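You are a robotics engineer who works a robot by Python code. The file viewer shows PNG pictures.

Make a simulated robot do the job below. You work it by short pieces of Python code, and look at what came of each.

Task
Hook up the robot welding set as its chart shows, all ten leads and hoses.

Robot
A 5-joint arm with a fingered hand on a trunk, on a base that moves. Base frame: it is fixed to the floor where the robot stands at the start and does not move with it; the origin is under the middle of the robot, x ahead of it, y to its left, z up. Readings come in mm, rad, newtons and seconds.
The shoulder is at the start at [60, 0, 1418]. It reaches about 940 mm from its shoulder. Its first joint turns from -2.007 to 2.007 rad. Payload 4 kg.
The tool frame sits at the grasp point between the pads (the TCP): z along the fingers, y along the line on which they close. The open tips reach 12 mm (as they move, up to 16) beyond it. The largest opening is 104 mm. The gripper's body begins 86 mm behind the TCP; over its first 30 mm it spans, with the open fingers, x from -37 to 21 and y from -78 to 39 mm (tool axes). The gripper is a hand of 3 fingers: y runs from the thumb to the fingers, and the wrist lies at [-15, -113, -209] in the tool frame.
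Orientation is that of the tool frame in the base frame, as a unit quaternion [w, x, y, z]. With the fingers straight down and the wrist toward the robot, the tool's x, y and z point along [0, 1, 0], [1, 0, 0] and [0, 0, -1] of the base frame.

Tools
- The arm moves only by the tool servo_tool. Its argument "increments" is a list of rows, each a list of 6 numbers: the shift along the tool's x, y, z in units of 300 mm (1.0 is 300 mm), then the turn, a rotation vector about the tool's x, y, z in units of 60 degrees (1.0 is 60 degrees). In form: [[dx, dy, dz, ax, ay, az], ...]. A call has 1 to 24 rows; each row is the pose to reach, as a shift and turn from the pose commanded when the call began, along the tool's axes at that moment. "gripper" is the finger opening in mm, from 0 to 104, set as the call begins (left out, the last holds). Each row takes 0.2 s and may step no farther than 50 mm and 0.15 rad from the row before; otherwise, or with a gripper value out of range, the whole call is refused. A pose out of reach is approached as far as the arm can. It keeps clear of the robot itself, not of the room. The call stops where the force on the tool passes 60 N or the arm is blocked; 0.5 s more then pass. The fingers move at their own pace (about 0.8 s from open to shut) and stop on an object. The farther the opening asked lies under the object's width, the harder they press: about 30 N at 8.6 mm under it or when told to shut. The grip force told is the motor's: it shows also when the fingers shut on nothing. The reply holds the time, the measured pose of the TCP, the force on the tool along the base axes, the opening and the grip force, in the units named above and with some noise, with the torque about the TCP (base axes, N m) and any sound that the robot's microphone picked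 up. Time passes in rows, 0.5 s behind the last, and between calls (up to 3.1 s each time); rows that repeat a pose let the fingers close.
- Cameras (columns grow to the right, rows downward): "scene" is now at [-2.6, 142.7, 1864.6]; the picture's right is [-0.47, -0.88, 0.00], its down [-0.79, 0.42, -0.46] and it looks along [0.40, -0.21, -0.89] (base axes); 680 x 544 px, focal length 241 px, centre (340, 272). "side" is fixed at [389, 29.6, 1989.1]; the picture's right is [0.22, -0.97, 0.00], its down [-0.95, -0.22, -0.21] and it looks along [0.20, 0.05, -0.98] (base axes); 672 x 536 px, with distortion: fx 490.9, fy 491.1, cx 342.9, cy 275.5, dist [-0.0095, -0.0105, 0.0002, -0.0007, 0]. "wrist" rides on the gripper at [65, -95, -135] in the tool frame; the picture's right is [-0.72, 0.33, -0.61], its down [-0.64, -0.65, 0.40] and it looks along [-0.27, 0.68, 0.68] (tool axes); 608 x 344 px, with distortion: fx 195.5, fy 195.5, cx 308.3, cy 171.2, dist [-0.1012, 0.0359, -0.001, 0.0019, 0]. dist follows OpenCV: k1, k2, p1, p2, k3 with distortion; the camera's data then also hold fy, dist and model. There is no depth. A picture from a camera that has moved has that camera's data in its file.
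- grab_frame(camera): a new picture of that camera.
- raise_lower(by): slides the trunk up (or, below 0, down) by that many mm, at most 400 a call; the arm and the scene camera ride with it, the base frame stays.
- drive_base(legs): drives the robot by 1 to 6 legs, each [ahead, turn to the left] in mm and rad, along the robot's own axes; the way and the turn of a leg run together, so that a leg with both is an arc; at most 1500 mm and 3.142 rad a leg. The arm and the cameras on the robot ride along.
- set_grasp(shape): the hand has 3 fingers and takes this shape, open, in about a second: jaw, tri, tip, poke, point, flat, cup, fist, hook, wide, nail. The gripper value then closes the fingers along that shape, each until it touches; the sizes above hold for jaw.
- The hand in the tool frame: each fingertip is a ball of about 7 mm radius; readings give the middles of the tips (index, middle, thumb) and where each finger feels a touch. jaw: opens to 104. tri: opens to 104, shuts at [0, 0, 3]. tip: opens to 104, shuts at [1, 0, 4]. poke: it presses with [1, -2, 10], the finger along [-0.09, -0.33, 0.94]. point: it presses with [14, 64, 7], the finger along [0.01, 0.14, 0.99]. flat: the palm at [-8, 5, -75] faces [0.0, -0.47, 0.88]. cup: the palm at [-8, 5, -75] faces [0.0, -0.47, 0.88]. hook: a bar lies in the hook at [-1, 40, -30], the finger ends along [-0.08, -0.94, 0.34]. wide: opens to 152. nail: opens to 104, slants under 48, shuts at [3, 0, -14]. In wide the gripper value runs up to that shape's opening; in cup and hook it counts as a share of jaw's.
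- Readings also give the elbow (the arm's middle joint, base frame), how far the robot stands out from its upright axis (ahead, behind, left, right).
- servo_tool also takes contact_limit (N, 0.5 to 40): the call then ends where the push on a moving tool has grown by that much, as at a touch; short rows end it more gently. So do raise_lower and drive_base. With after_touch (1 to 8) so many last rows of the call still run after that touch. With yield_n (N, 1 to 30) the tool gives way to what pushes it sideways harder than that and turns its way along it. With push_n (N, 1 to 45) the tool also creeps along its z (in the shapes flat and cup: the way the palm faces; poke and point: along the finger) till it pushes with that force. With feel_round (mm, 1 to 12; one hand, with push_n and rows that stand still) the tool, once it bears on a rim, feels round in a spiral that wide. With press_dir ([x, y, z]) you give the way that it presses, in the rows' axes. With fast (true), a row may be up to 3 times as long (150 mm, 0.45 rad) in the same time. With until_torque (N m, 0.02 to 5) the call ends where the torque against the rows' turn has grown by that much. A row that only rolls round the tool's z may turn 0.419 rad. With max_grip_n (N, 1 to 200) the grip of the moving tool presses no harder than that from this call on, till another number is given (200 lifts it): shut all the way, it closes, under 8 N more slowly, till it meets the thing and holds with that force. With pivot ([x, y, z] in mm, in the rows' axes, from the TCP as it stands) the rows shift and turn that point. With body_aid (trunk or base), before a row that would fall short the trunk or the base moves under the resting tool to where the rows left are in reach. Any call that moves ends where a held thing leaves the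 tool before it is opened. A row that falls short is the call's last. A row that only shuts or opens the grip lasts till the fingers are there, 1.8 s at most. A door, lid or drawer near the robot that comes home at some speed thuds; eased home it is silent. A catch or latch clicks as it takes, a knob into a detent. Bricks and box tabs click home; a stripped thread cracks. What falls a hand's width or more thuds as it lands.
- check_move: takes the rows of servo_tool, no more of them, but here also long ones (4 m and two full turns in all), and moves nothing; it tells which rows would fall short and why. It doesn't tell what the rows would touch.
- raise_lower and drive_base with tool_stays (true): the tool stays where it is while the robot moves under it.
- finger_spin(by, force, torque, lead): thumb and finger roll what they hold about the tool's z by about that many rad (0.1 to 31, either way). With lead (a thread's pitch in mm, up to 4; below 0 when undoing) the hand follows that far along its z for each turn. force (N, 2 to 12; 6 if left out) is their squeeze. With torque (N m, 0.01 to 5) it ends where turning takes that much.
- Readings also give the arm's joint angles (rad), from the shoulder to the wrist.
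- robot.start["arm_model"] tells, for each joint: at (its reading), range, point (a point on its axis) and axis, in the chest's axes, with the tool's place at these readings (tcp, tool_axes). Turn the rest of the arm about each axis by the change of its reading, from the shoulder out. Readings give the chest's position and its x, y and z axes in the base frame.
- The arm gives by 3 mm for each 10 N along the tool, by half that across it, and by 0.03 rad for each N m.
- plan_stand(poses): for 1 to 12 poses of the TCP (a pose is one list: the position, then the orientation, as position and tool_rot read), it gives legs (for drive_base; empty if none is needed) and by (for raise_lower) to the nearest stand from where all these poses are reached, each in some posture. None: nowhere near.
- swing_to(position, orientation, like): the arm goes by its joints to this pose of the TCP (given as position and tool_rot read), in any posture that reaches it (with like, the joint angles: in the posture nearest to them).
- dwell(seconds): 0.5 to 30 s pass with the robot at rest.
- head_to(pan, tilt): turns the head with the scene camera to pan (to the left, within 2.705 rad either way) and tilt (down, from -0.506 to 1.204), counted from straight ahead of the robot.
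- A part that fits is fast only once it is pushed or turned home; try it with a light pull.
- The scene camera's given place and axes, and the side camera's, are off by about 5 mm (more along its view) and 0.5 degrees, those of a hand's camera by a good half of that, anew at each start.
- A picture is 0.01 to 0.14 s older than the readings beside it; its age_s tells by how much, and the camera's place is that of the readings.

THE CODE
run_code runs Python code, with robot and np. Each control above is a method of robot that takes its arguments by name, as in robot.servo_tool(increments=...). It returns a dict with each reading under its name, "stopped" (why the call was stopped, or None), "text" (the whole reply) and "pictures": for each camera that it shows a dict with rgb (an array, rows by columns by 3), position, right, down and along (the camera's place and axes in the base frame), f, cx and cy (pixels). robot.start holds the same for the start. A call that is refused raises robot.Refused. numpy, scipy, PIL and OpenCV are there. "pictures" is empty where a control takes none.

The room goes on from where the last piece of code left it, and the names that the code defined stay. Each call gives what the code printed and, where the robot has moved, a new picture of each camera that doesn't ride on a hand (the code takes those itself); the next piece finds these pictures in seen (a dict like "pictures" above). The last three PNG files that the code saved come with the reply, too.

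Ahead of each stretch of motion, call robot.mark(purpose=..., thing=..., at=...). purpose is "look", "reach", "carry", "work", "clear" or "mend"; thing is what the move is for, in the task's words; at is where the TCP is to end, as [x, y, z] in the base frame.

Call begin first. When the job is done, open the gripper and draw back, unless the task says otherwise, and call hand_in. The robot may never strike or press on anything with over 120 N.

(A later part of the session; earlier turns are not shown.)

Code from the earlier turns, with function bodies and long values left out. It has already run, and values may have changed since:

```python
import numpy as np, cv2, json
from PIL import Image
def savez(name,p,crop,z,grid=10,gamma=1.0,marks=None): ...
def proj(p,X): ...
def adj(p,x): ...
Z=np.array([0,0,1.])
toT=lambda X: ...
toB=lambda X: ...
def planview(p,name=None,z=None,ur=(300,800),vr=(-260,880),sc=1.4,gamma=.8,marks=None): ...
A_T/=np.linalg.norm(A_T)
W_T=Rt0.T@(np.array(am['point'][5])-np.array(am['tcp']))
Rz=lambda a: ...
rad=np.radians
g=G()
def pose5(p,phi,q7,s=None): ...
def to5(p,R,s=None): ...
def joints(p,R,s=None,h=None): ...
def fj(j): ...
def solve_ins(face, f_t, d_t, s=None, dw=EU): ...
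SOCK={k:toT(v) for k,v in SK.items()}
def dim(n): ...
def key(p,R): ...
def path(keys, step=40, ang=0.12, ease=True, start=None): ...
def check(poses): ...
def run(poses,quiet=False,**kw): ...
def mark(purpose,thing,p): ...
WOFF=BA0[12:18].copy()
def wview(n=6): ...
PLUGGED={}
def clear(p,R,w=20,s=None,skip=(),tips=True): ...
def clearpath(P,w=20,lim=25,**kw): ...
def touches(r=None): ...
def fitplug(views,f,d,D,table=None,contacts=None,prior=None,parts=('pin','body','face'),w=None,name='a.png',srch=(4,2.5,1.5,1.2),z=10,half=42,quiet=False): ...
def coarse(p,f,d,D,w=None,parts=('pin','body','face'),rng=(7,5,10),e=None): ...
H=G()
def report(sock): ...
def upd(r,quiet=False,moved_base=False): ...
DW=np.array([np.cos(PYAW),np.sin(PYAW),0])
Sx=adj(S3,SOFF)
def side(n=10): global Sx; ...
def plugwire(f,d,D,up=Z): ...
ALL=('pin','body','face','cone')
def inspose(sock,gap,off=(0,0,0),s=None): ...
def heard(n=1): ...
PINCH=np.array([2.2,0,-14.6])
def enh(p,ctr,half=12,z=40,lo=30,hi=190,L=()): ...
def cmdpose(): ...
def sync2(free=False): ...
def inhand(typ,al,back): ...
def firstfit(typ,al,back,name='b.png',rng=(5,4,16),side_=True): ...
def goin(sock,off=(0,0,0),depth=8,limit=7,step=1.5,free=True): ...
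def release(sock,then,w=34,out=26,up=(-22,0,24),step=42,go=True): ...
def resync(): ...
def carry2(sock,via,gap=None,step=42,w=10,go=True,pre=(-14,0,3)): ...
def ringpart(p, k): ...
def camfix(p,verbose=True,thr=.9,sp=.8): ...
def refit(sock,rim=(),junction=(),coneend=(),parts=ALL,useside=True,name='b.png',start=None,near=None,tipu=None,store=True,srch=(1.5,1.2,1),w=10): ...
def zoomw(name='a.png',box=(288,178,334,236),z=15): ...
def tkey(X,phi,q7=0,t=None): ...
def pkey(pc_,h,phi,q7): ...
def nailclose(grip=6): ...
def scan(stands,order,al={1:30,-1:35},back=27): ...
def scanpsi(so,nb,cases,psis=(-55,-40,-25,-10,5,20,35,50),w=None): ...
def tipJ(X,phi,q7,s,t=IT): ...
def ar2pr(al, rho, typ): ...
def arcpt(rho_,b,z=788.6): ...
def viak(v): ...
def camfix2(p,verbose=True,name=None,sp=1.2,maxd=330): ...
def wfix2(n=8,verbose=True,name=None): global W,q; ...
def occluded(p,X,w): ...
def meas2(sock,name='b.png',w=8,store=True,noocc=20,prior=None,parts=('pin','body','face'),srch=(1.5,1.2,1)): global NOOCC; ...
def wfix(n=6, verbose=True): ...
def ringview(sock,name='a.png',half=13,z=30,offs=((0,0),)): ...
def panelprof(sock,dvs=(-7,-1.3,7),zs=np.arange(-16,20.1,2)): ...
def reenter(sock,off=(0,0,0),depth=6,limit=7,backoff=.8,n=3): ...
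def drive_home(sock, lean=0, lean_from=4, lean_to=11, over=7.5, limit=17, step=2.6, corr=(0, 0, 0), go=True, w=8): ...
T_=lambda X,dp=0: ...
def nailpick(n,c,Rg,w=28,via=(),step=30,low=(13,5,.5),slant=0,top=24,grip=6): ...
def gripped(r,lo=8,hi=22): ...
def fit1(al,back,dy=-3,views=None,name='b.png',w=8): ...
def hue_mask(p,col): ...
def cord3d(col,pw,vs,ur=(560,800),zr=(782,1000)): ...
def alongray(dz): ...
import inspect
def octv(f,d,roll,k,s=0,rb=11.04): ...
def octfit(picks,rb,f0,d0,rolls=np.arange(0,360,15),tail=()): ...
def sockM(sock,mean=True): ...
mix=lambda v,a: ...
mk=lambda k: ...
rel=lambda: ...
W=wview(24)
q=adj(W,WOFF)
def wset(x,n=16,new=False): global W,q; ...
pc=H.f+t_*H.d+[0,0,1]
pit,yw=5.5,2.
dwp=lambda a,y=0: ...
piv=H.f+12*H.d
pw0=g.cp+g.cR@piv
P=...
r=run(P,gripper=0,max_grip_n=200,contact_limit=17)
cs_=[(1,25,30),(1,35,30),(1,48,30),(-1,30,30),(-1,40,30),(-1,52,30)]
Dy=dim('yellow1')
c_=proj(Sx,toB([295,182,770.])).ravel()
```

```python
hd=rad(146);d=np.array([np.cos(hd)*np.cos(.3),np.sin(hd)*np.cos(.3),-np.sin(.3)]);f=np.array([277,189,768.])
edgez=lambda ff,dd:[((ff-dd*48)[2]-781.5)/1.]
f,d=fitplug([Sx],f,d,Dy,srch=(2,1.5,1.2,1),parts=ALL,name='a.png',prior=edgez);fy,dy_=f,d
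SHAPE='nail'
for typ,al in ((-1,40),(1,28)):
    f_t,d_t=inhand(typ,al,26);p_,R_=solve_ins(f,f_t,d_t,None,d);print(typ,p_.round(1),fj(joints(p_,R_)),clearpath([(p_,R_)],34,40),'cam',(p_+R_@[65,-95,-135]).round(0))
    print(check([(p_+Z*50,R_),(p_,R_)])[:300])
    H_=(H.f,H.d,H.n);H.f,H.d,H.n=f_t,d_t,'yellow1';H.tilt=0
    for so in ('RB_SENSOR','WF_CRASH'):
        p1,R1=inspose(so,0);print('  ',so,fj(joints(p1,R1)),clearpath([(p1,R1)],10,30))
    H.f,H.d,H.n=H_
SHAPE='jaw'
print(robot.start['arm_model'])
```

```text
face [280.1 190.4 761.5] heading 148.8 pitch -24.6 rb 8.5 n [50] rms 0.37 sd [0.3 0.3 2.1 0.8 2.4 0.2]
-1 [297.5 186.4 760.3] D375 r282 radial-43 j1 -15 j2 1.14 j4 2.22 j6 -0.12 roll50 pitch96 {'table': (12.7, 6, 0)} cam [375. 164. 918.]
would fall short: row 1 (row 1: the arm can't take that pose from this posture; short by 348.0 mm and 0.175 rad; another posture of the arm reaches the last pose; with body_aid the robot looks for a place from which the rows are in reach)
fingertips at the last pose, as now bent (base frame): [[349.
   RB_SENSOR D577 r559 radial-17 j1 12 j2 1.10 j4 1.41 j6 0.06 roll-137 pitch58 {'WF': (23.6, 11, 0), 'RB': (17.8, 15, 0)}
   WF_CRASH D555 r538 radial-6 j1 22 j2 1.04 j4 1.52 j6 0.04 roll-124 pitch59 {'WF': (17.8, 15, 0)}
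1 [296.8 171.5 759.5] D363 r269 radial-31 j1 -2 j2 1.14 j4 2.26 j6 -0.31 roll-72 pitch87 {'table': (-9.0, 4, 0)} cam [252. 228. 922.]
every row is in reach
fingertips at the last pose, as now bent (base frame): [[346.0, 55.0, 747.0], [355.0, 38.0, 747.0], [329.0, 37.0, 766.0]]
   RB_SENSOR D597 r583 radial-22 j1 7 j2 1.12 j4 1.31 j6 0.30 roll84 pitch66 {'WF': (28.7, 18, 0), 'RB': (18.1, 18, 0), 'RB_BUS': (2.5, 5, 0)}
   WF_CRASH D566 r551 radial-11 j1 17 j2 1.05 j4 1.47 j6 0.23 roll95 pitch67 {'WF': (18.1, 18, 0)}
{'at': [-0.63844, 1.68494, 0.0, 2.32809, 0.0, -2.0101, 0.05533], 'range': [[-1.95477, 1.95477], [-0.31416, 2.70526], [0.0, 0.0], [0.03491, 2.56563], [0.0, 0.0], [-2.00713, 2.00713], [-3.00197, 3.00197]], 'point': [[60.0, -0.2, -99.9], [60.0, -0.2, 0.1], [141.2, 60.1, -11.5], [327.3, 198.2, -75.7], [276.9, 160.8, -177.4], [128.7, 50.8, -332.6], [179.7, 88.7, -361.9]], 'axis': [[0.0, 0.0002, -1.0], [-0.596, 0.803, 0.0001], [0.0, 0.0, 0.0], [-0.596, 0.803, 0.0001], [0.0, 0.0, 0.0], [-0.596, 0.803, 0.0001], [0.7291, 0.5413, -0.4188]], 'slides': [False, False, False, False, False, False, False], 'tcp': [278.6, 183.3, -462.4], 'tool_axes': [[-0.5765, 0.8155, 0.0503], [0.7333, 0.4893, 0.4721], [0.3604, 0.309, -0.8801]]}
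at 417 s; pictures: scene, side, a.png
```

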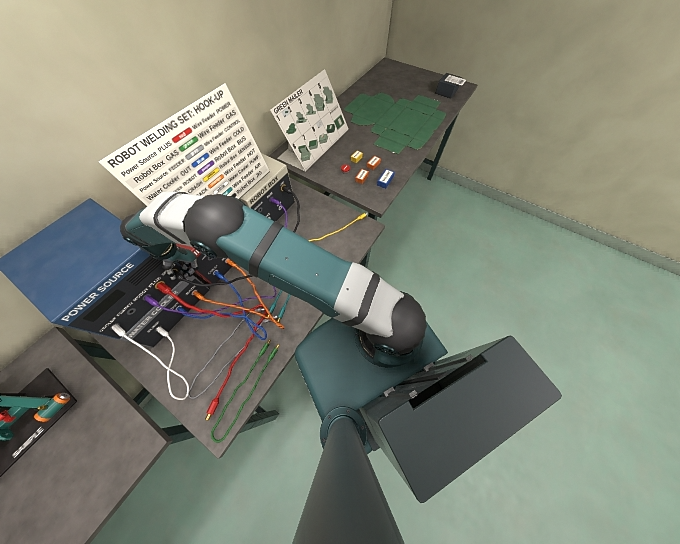

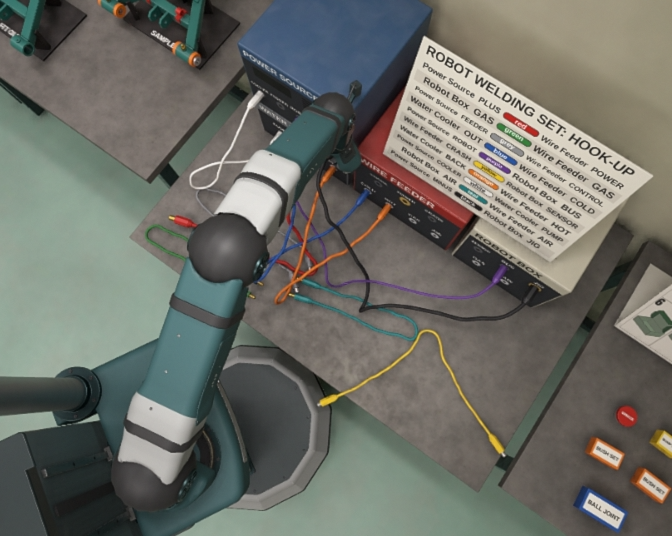

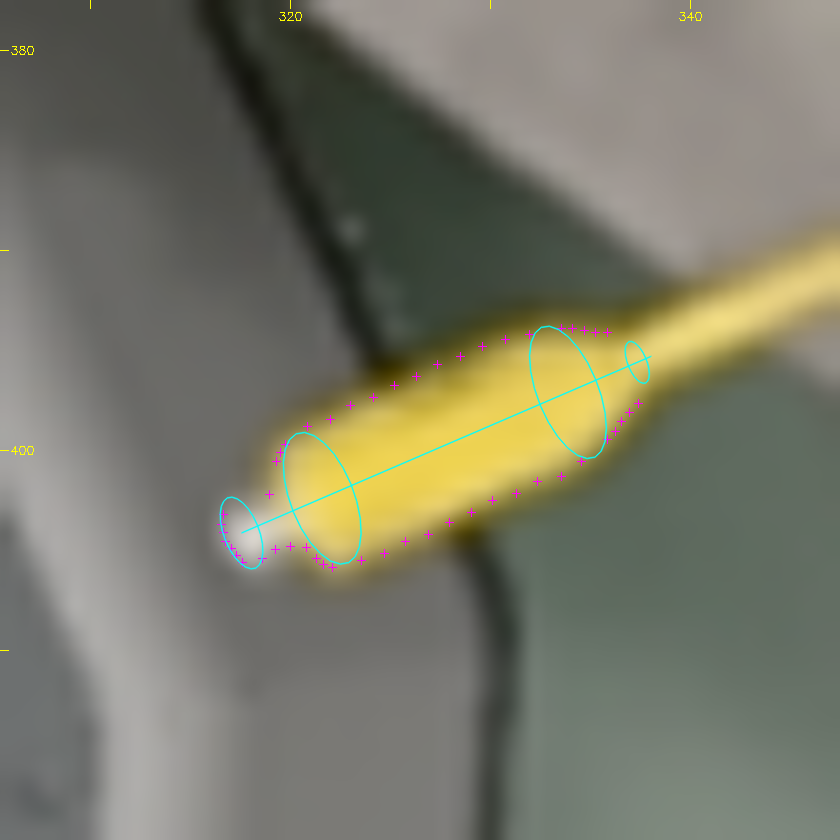

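```python
SHAPE='nail';f_t,d_t=inhand(-1,41,26);p_,R_=solve_ins(fy,f_t,d_t,None,dy_);kg=key(p_,R_);zt2=R_[:,2];SHAPE='jaw'
kc=key(g.cp,g.cR);k0=kc.copy();df=g.p-g.cp;k0[:3]=g.cp+df*[1,.6,.8]-DW*2.5;zt=g.cR[:,2]
mix=lambda v,a:np.r_[v,kc[3:]*(1-a)+kg[3:]*a]
ks=[k0+np.r_[-zt*24-DW*5,rad(-2),0],mix((680,470,1020),.1),mix((500,340,985),.55),mix((350,215,880),.95),kg+np.r_[-zt2*58,0,0]]
P=[mk(k0)]*2+path(ks,step=46,start=k0);cw=clearpath(P[2:],30,14);ck=check(P);print(len(P),cw,ck[:300],[round(joints(*x)['D']) for x in P])
if ck.startswith('every') and all(v[0]>2 for k,v in cw.items() if k!='PS_MINUS'):
    mark('clear','black lead',P[4][0]);run([mk((kc+k0)/2),mk(k0)],quiet=True);print('unloaded',g.F.round(1))
    mark('reach','yellow lead',p_);run(P[1:],gripper=30)
    r=robot.set_grasp(shape='nail');SHAPE='nail';upd(r);H.n='yellow1'
    wfix();side(24);savez('b.png',q,(0,0,608,344),2,grid=20)
    c_=proj(Sx,toB(SOCK['PS_MINUS']+[-10,25,0])).ravel();savez('a.png',Sx,(c_[0]-25,c_[1]-22,c_[0]+25,c_[1]+22),18,grid=5,gamma=.6)
```

```text
19 {'PS_MINUS': (10.1, 9, 0)} every row is in reach
fingertips at the last pose, as now bent (base frame): [[336.0, 12.0, 790.0], [318.0, 19.0, 791.0], [337.0, 34.0, 812.0]] [621, 621, 603, 575, 545, 513, 482, 454, 428, 403, 381, 363, 349, 341, 338, 341, 353, 365, 372]
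t 417.6 p [746.2 488.7 986.2] F [-1.1 -1.3 -2.6] open 15.4 grip 30.2 stop None ['stops so far: 1'] touch [[7.2, 9.6, 4.2], [-11.0, 12.2, 3.2], [-1.9, -10.6, 2.1]]
unloaded [-1.1 -1.3 -2.6]
t 422.4 p [300.7 147.8 801.9] F [-0.4 -0.4 -0.5] open 31.6 grip 0.0 stop None ['stops so far: 1'] touch [None, None, None]
   off [ 1.  -0.  -1.6] [0.06 0.06 0.2 ]
t 423.3 p [300.7 147.9 801.8] F [-0.8  0.4 -0.4] open 95.4 grip 0.1 stop None ['stops so far: 1'] touch [None, None, None]
camfix: no landmarks
at 424 s; pictures: scene, side, b.png, a.png
```

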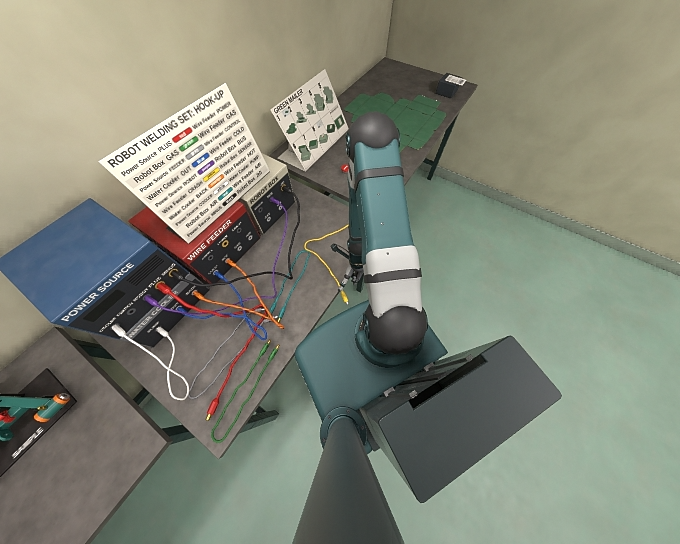

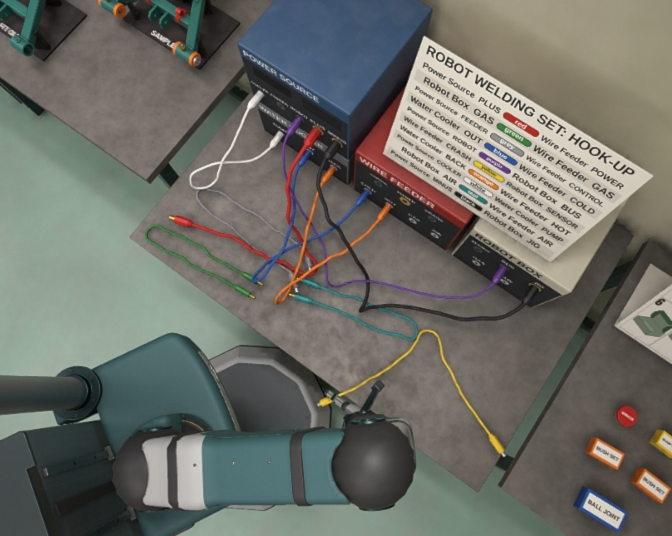

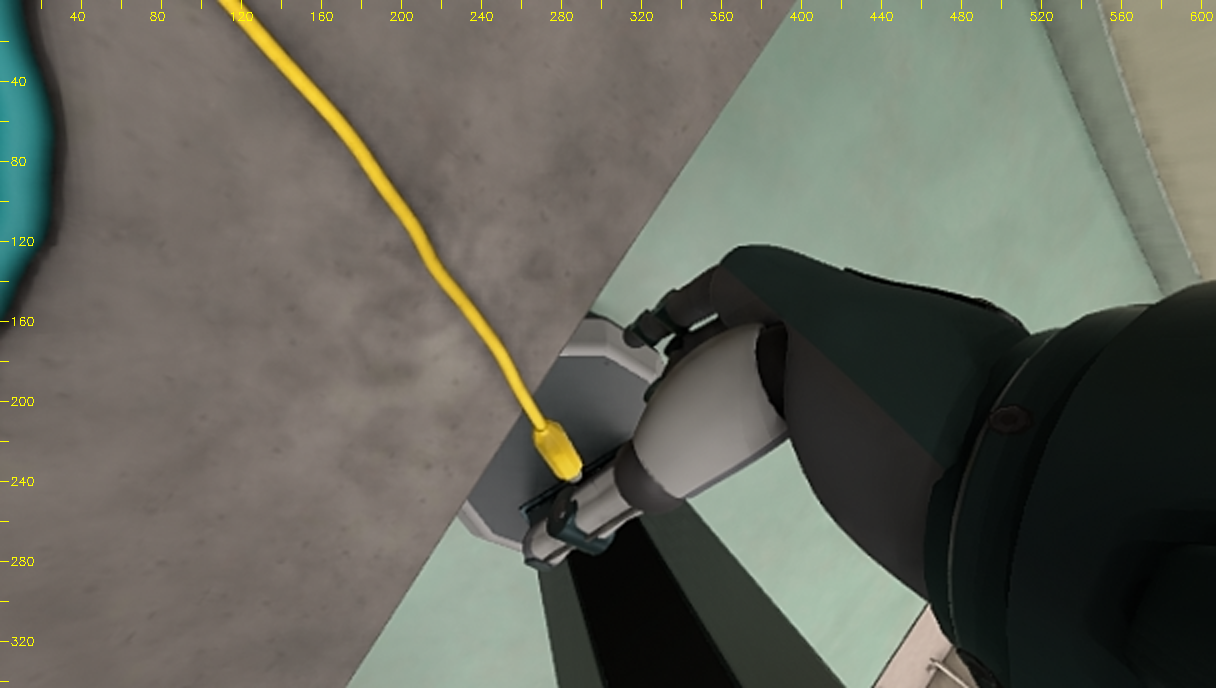

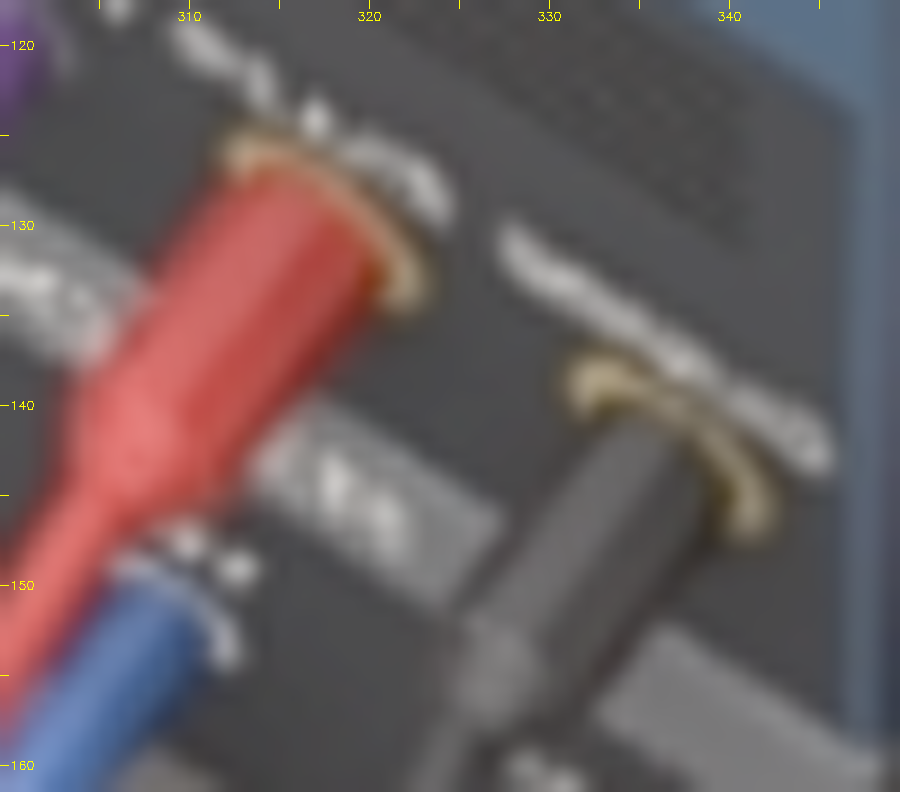

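```python
W=wview(16);q=adj(W,WOFF);q['tp']=W['tp'];side(24)
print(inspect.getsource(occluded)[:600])
f1,d1=coarse(q,fy,dy_,Dy,95,('body','cone'),(8,8,6),e=Z)
print(f1.round(1),d1.round(2))
NOOCC=20;f2,d2=fitplug([q,Sx],f1,d1,Dy,w=95,srch=(2,1.5,1.2,1),parts=ALL,name='a.png');NOOCC=0
```

```text
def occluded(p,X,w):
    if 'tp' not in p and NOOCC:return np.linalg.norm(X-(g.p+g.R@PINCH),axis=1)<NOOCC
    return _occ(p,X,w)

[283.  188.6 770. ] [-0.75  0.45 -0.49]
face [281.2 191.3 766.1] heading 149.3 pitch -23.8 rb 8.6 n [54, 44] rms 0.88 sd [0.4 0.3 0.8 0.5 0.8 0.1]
at 426 s; pictures: a.png
```

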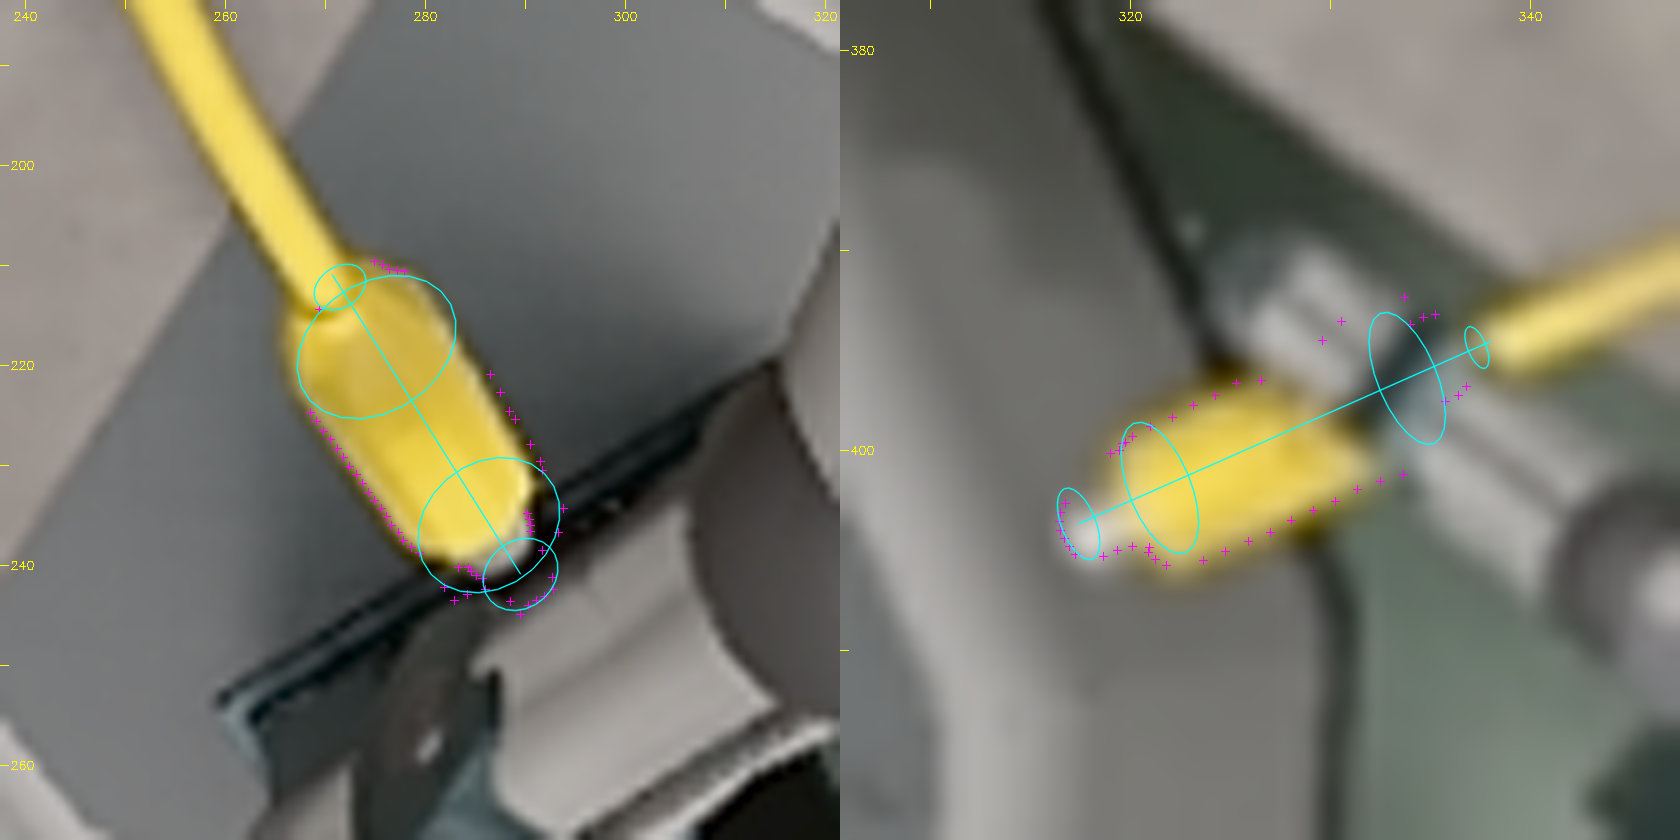

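```python
rayS=lambda X:(X-toT(Sx['position']))/np.linalg.norm(X-toT(Sx['position']))
ty=fy-44*dy_
def pr(ff,dd):return np.r_[np.cross(ff-fy,rayS(fy))/.8,np.cross(ff-44*dd-ty,rayS(ty))/.8]
f2,d2=fitplug([q],fy-Z*1,dy_,Dy,w=95,srch=(1.5,1.2,1,1),parts=ALL,name='a.png',prior=pr)
print(f2-fy,(f2-26*d2).round(1))
E=np.array([[326,v_,780.] for v_ in (60,120,180,240)]);print(proj(q,toB(E)).round(1))
im=enh(q,np.array([275,200.]),50,9,L=[E]+list(plugwire(f2,d2,Dy)));Image.fromarray(im).save('b.png')
```

```text
face [280.7 191.7 761.1] heading 150.7 pitch -23.3 rb 7.4 n [50] rms 0.83 sd [1.1 0.8 2.3 0.5 1.1 0.1]
[ 0.638  1.235 -0.478] [301.5 180.  771.4]
[[326.4 110.3]
 [291.7 162.6]
 [257.4 215. ]
 [225.3 264.8]]
at 426 s; pictures: a.png, b.png
```

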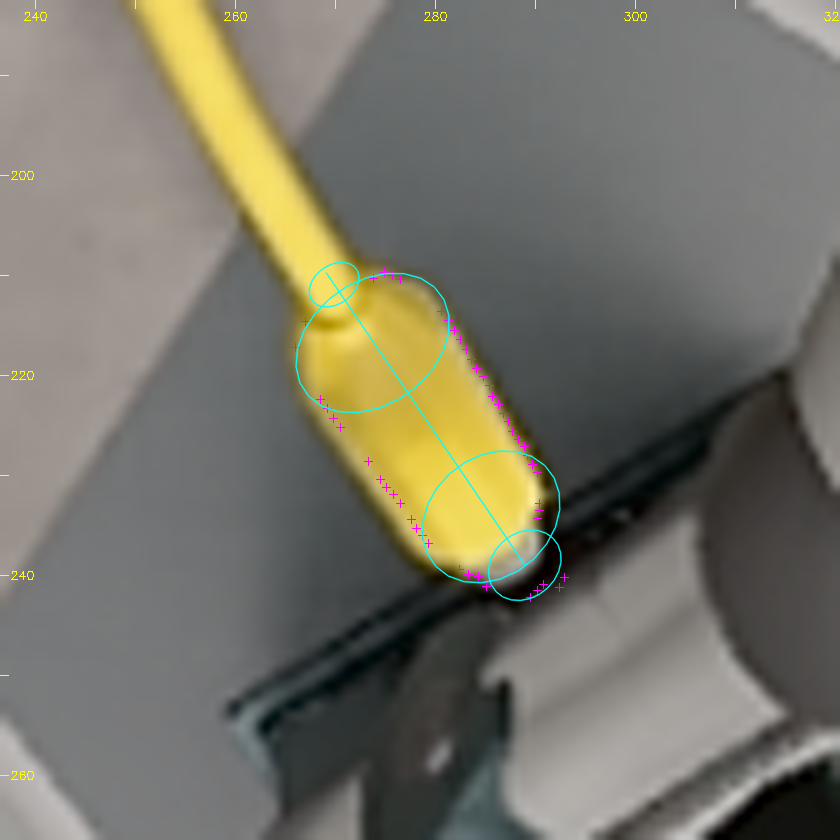

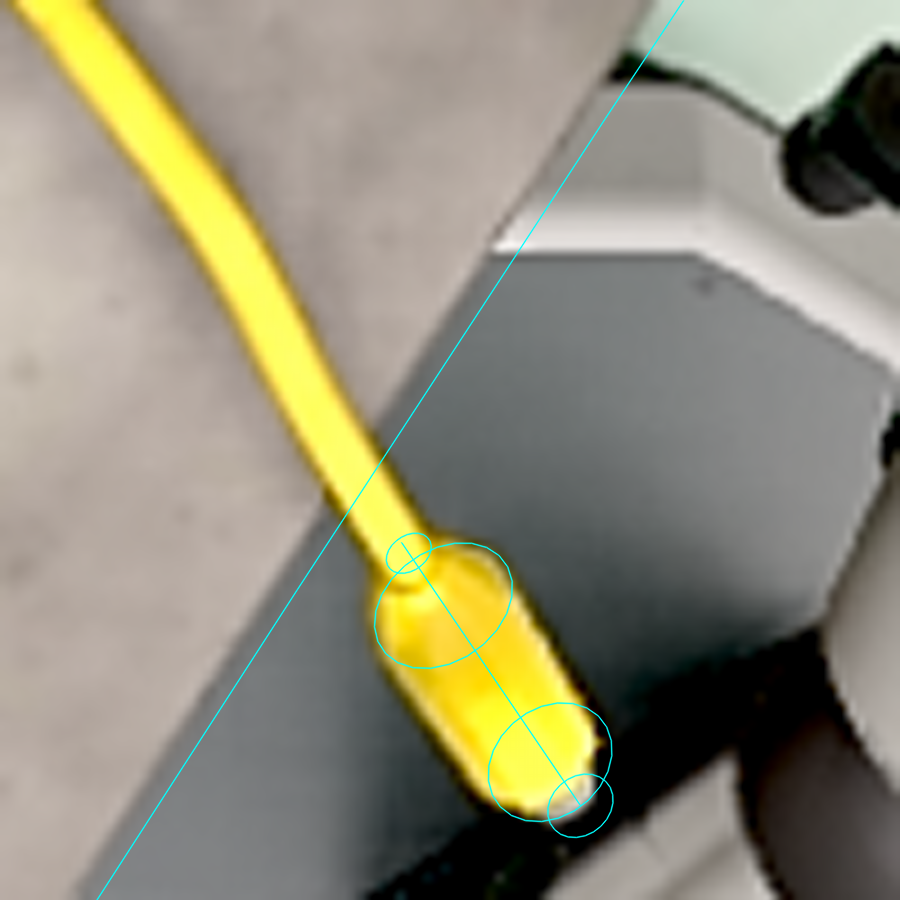

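```python
fy2=np.array([281.7,190.6,760.5]);dy2=(dy_+d2)/2;dy2/=np.linalg.norm(dy2)
f_t,d_t=inhand(-1,41,26);f_t=f_t+[0,1,0];sync2(True);p_,R_=solve_ins(fy2,f_t,d_t,None,dy2);kg=key(p_,R_)
P=path([kg+np.r_[-R_[:,2]*22,0,0],kg],step=13);print(len(P),check(P)[:22],clearpath(P,34,30),clearpath(P[:3],80,30))
mark('reach','yellow lead',p_);r=run(P,gripper=34)
W=wview(16);q=adj(W,WOFF);q['tp']=W['tp'];side(16);print(r['fingertips'])
im=enh(q,np.array([305,205.]),40,11,L=list(plugwire(fy2,dy2,Dy)));Image.fromarray(im).save('a.png')
im=enh(Sx,proj(Sx,toB(fy2-20*dy2)).ravel(),22,20,L=list(plugwire(fy2,dy2,Dy)));Image.fromarray(im).save('b.png')
```

```text
7 every row is in reach
 {'table': (8.1, 6, 6)} {'table': (18.4, 4, 2)}
t 430.1 p [299.4 188.4 760.9] F [-0.1  0.6  1.2] open 31.6 grip 0.1 stop None ['stops so far: 1'] touch [None, None, None]
   off [0.3 0.6 1. ] [ 0.    0.06 -0.01]
[[1.8, 20.2, -15.2], [-8.5, -3.7, -49.1], [2.4, -23.7, -14.3]]
at 430 s; pictures: scene, side, a.png, b.png
```

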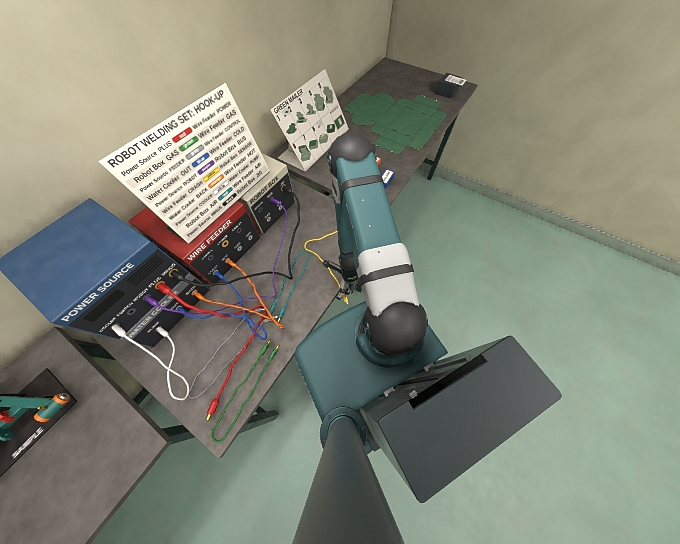

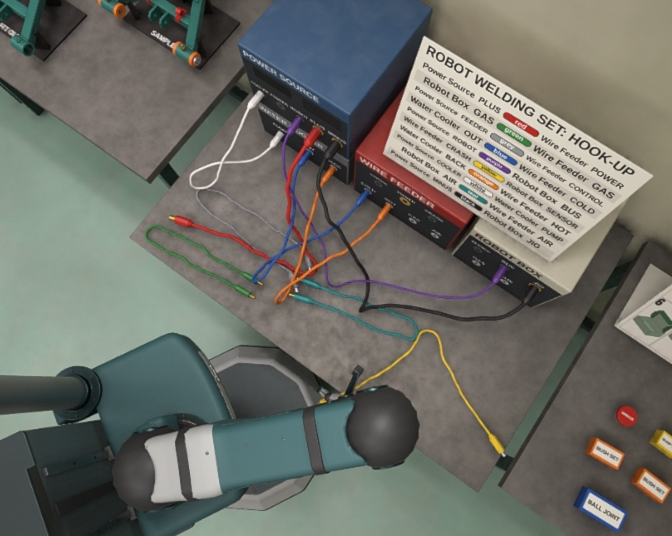

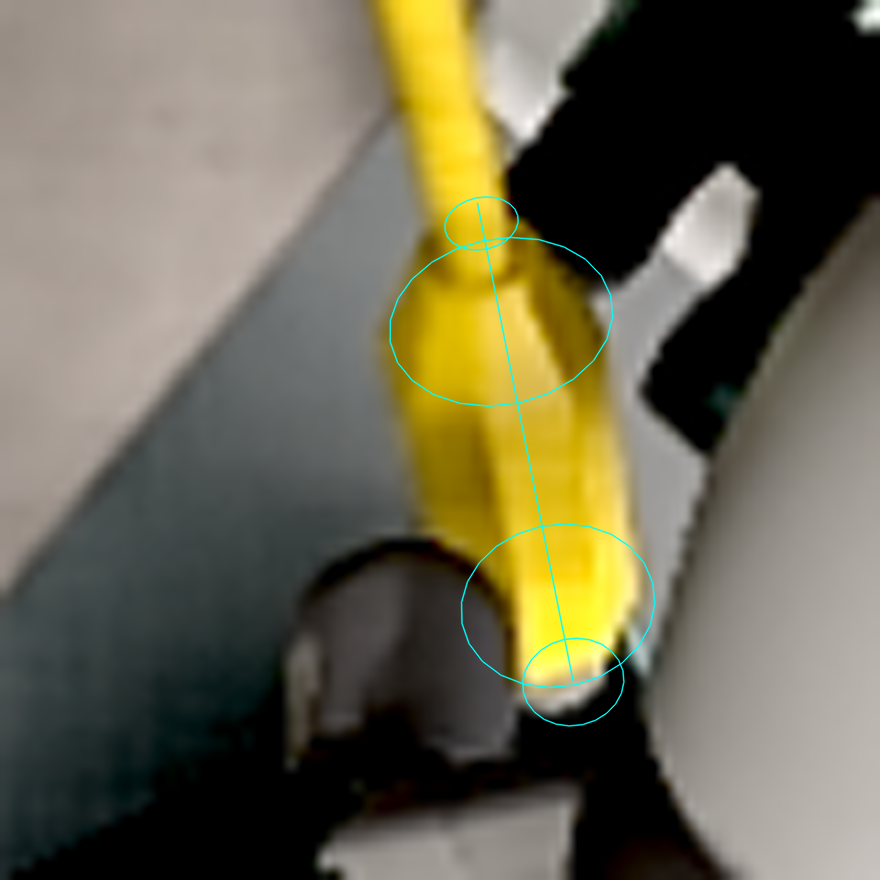

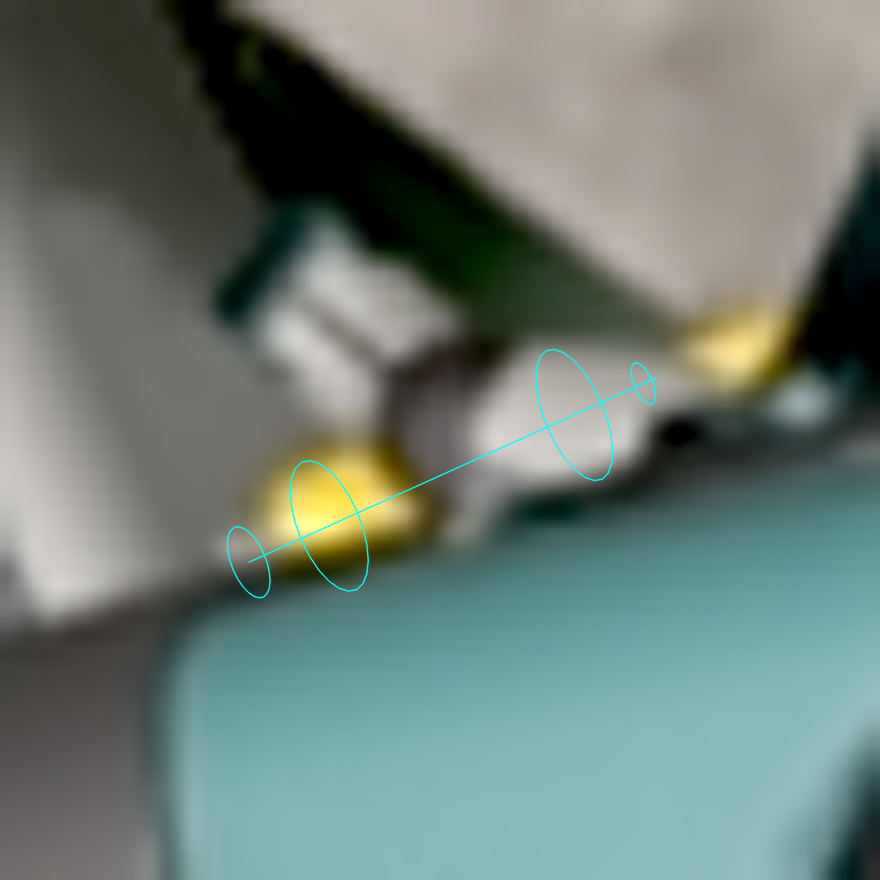

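```python
pz=g.cp+g.cR[:,2]*1.0
r=run([(pz,g.cR)]*4,gripper=0,max_grip_n=8);print(r['fingertips'])
if gripped(r):
    c0=g.cp.copy();k=key(g.cp,g.cR);P=[c0,c0]+[c0+np.array(x) for x in((0,0,5),(1,0,16),(4,-1,32),(10,-3,50))];P=[(p_,pose5(p_,k[3],k[4])) for p_ in P]
    mark('carry','yellow lead',P[-1][0]);r=run(P,gripper=0,max_grip_n=200);print(r['fingertips'])
    firstfit(-1,41,26,name='a.png')
```

```text
t 432.2 p [299.3 188.  761.3] F [1.  0.1 0.7] open 10.8 grip 7.9 stop None ['mean force: [0.01, -0.17, 0.37]', 'stops so far: 1'] touch [[0.8, 6.9, -11.5], None, [1.5, -9.1, -12.8]]
   off [ 0.2 -0.4  2.2] [-0.04  0.07  0.06]
[[2.7, 11.9, -14.0], [-8.4, -4.0, -54.4], [2.4, -15.2, -15.4]]
t 433.9 p [311.  185.9 810.3] F [0.3 0.1 0.4] open 8.0 grip 30.0 stop None ['stops so far: 1'] touch [[0.6, 6.2, -7.6], None, [0.3, -9.1, -8.6]]
   off [2.  0.4 1.2] [0.11 0.25 0.14]
[[3.2, 10.8, -13.2], [-9.3, -3.1, -58.0], [3.3, -14.7, -14.3]]
camfix: no landmarks
face [293.3 190.1 809.4] heading 146.3 pitch -21.6 rb 7.9 n [26, 0] rms 0.59 sd [2.1 2.9 2.3 3.1 8.6 0.2]
in hand [-16.8  -3.    5.9] [-0.733 -0.076  0.676] alpha 42.5 back 22.2
at 434 s; pictures: scene, side, a.png
```

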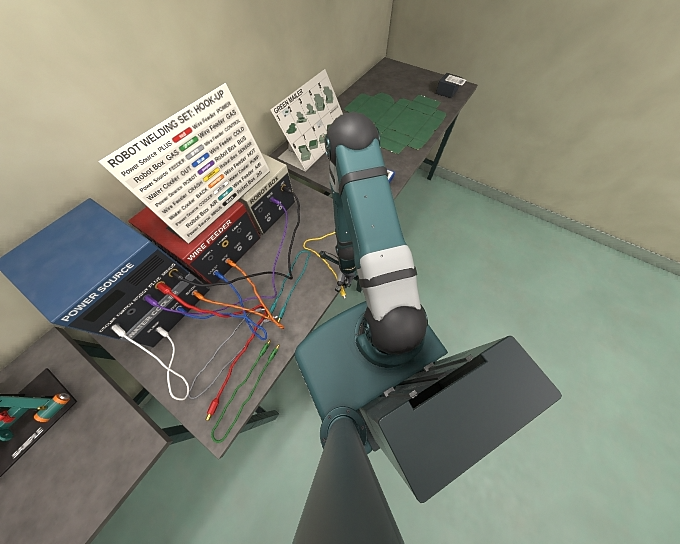

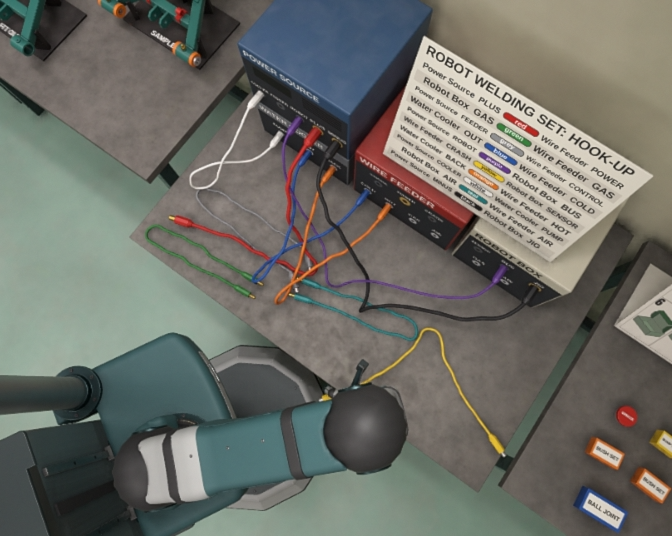

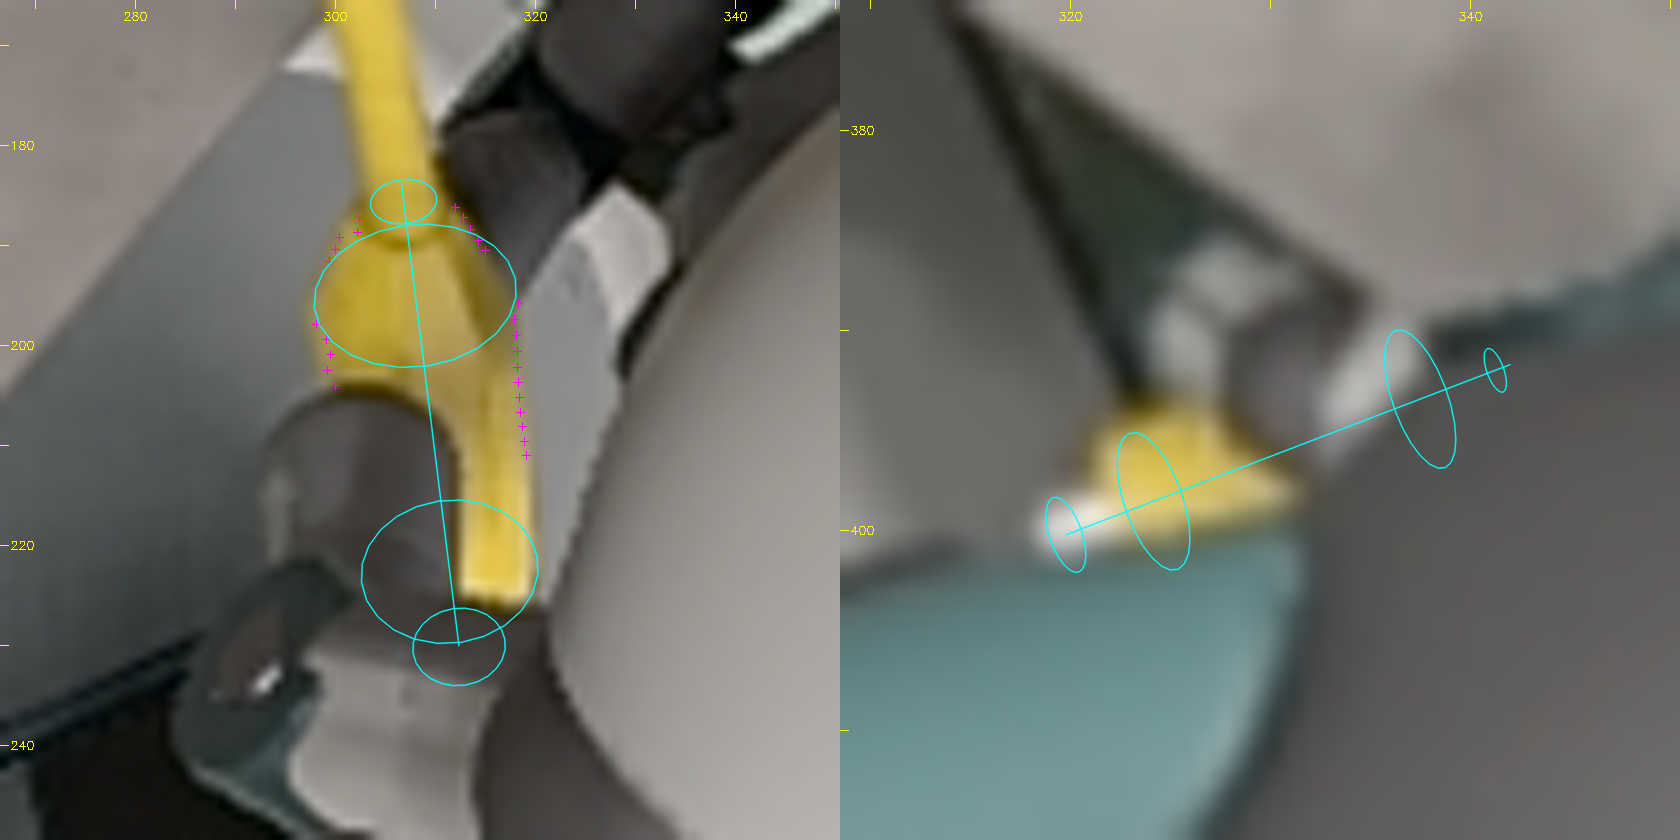

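```python
for l in g.log:
    if (100<l['t']<116 or 205<l['t']<222 or 255<l['t']<270 or 290<l['t']<343 or l['t']>430) and l['finger_force']>5:
        print(l['t'],l['gripper_width'],l['finger_force'],l['fingertips'][::2],[None if t is None else t.tolist() for t in touches(l)][::2])
```

```text
103.5 6.6 29.7 [[3.6, 9.1, -15.0], [3.5, -12.1, -16.3]] [[3.9, 5.2, -14.5], [3.8, -10.4, -16.4]]
104.3 6.6 11.2 [[4.6, 9.4, -13.9], [2.5, -13.4, -15.4]] [[4.0, 4.9, -14.4], [2.9, -11.1, -15.1]]
106.2 7.0 9.7 [[3.8, 8.9, -13.7], [3.7, -13.3, -15.2]] [[3.5, 5.9, -13.9], [3.9, -11.5, -14.9]]
108.2 6.6 10.6 [[3.8, 8.9, -13.7], [3.7, -13.3, -15.2]] [[3.8, 4.5, -14.0], [4.2, -11.2, -15.2]]
109.7 6.3 13.4 [[3.8, 8.9, -13.7], [1.5, -13.1, -15.0]] [[4.8, 5.4, -14.1], [1.6, -11.2, -14.8]]
111.0 6.3 13.6 [[3.8, 8.9, -13.7], [1.5, -13.1, -15.0]] [[4.0, 4.8, -13.8], [2.8, -11.4, -15.5]]
113.1 6.8 29.3 [[3.7, 8.7, -14.9], [3.7, -10.8, -16.2]] [[4.2, 5.1, -15.4], [4.3, -10.5, -14.5]]
114.5 7.3 29.7 [[3.7, 8.7, -14.9], [5.2, -12.1, -16.6]] [[3.3, 5.1, -14.5], [4.9, -10.8, -16.3]]
115.4 6.5 30.2 [[3.9, 8.9, -13.4], [3.2, -12.6, -14.5]] [[3.7, 4.7, -14.7], [2.0, -10.1, -15.2]]
209.3 13.2 5.3 [[3.2, 12.3, -14.6], [1.8, -15.8, -14.7]] [[3.6, 6.9, -10.7], [1.3, -9.7, -12.6]]
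211.0 10.0 13.3 [[3.6, 11.9, -12.2], [3.4, -13.9, -15.1]] [[0.9, 6.5, -10.0], [0.2, -8.8, -9.8]]
216.4 8.8 13.4 [[3.9, 11.1, -13.3], [1.7, -13.8, -15.2]] [[2.1, 6.7, -10.1], [0.1, -9.3, -9.7]]
217.7 9.6 13.2 [[3.9, 11.1, -13.3], [1.7, -13.8, -15.2]] [[3.2, 6.6, -11.7], [1.0, -8.0, -12.9]]
219.7 9.2 30.1 [[3.9, 11.1, -13.3], [2.7, -13.7, -14.9]] [[0.0, 8.0, -10.4], [1.3, -8.4, -10.2]]
220.8 9.7 30.0 [[3.4, 11.3, -14.3], [4.2, -13.9, -15.8]] [[0.9, 7.2, -10.6], [3.5, -9.3, -12.9]]
221.6 9.1 30.2 [[3.4, 11.3, -14.3], [4.4, -14.7, -15.0]] [[1.6, 7.0, -10.1], [2.7, -9.0, -12.8]]
260.5 10.4 13.6 [[3.1, 12.0, -13.3], [3.1, -14.2, -14.9]] [[0.3, 7.2, -10.5], [1.5, -9.0, -11.9]]
264.6 9.9 13.1 [[4.0, 11.5, -13.9], [3.1, -14.2, -14.9]] [[2.0, 6.9, -11.0], [2.9, -8.7, -12.6]]
265.7 10.7 12.6 [[3.9, 11.7, -13.7], [3.1, -14.2, -14.9]] [[3.1, 6.3, -12.6], [3.2, -8.7, -12.6]]
267.8 10.6 30.3 [[3.3, 10.5, -14.3], [4.7, -14.1, -15.2]] [[0.6, 6.9, -10.9], [1.3, -9.5, -10.3]]
269.1 10.6 30.1 [[3.1, 10.9, -14.7], [4.7, -14.1, -15.2]] [[1.4, 7.0, -10.3], [1.2, -9.0, -10.5]]
269.8 10.4 27.0 [[2.5, 10.8, -14.7], [4.7, -14.1, -15.2]] [[1.3, 7.3, -9.4], [2.1, -8.6, -12.1]]
290.3 10.7 5.8 [[4.3, 10.8, -14.1], [3.7, -14.2, -14.8]] [[3.6, 6.3, -14.3], [3.8, -10.6, -11.3]]
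291.9 7.5 30.5 [[2.3, 10.9, -14.1], [3.1, -12.5, -14.8]] [[2.9, 6.4, -14.8], [3.3, -8.9, -14.2]]
294.2 7.7 29.9 [[2.3, 10.9, -14.1], [3.1, -12.5, -14.8]] [[2.8, 5.7, -15.7], [2.9, -9.0, -15.1]]
296.3 7.7 30.1 [[2.3, 10.9, -14.1], [3.1, -12.5, -14.8]] [[2.1, 5.5, -14.7], [4.1, -7.5, -14.5]]
297.5 7.6 29.9 [[2.3, 10.9, -14.1], [2.8, -12.9, -15.9]] [[3.0, 6.6, -14.1], [4.5, -7.9, -15.6]]
299.8 7.6 30.3 [[2.3, 10.9, -14.1], [2.8, -12.9, -15.9]] [[3.3, 6.5, -13.6], [3.7, -7.8, -15.7]]
305.1 8.0 29.9 [[2.3, 10.9, -14.1], [2.8, -12.9, -15.9]] [[3.4, 5.4, -13.8], [4.8, -7.7, -15.5]]
307.9 8.4 29.7 [[4.3, 9.8, -14.8], [2.1, -12.9, -15.8]] [[4.4, 5.7, -13.7], [2.8, -8.5, -15.4]]
308.6 7.9 29.2 [[4.5, 9.3, -14.7], [3.2, -13.9, -15.6]] [[3.7, 5.9, -14.0], [4.3, -9.3, -13.6]]
327.9 30.6 16.5 [[2.4, 21.0, -13.8], [1.6, -23.3, -14.5]] [None, None]
331.9 9.6 13.1 [[3.2, 12.1, -13.8], [3.5, -14.7, -14.5]] [[1.2, 7.2, -14.1], [3.5, -8.3, -14.9]]
334.0 9.5 13.8 [[3.2, 12.1, -13.8], [3.3, -13.4, -16.0]] [[3.0, 6.5, -13.5], [3.8, -8.2, -14.9]]
337.3 9.3 13.4 [[3.4, 10.9, -13.6], [3.1, -13.1, -14.8]] [[3.0, 7.7, -14.5], [3.8, -7.9, -15.5]]
338.1 9.4 13.9 [[3.4, 10.9, -13.6], [3.1, -13.1, -14.8]] [[3.5, 7.0, -14.2], [3.6, -7.1, -15.3]]
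339.8 9.5 19.5 [[3.4, 10.9, -13.6], [3.3, -12.8, -16.8]] [[3.8, 6.6, -16.3], [3.7, -8.4, -15.0]]
341.9 8.0 30.1 [[2.9, 10.5, -14.2], [-1.7, -12.2, -16.1]] [[3.2, 6.8, -14.9], [1.5, -7.9, -15.3]]
342.6 8.0 30.3 [[2.9, 10.5, -14.2], [-1.7, -12.2, -16.1]] [[2.8, 6.8, -14.7], [-0.2, -6.3, -15.1]]
432.2 10.8 7.9 [[2.7, 11.9, -14.0], [2.4, -15.2, -15.4]] [[0.8, 6.9, -11.5], [1.5, -9.1, -12.8]]
433.9 8.0 30.0 [[3.2, 10.8, -13.2], [3.3, -14.7, -14.3]] [[0.6, 6.2, -7.6], [0.3, -9.1, -8.6]]
at 434 s; pictures: none, as the robot has not moved
```

```python
q_old=q;W=wview(12);q=adj(W,WOFF);q['tp']=W['tp']
a_=savez(None,q_old,(280,165,340,240),10,grid=0,gamma=.8);b_=savez(None,q,(280,165,340,240),10,grid=0,gamma=.8);Image.fromarray(np.hstack([a_,b_])).save('a.png')
side(16);planview(Sx,'b.png',ur=(240,800),vr=(-260,560),sc=1.7)
H.tilt=0
carry2('RB_SENSOR',via=[(380,165,880,.2),(500,150,950,.55),(630,110,965,.9)],gap=20,step=40,w=9,go=False,pre=(-22,0,12))
```

```text
35 final D576 r559 radial-17 j1 12 j2 1.09 j4 1.42 j6 0.09 roll-142 pitch59 {} way {} D 359..557 would fall short: row 19, 20, 21, 22, 23, 24 (row 19: the arm can't take that pose from this posture; short by 27.0 mm and 5.882 rad; another posture of the arm reaches the last pose; with body_aid th
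NOT RUN
at 434 s; pictures: scene, side, a.png, b.png
```

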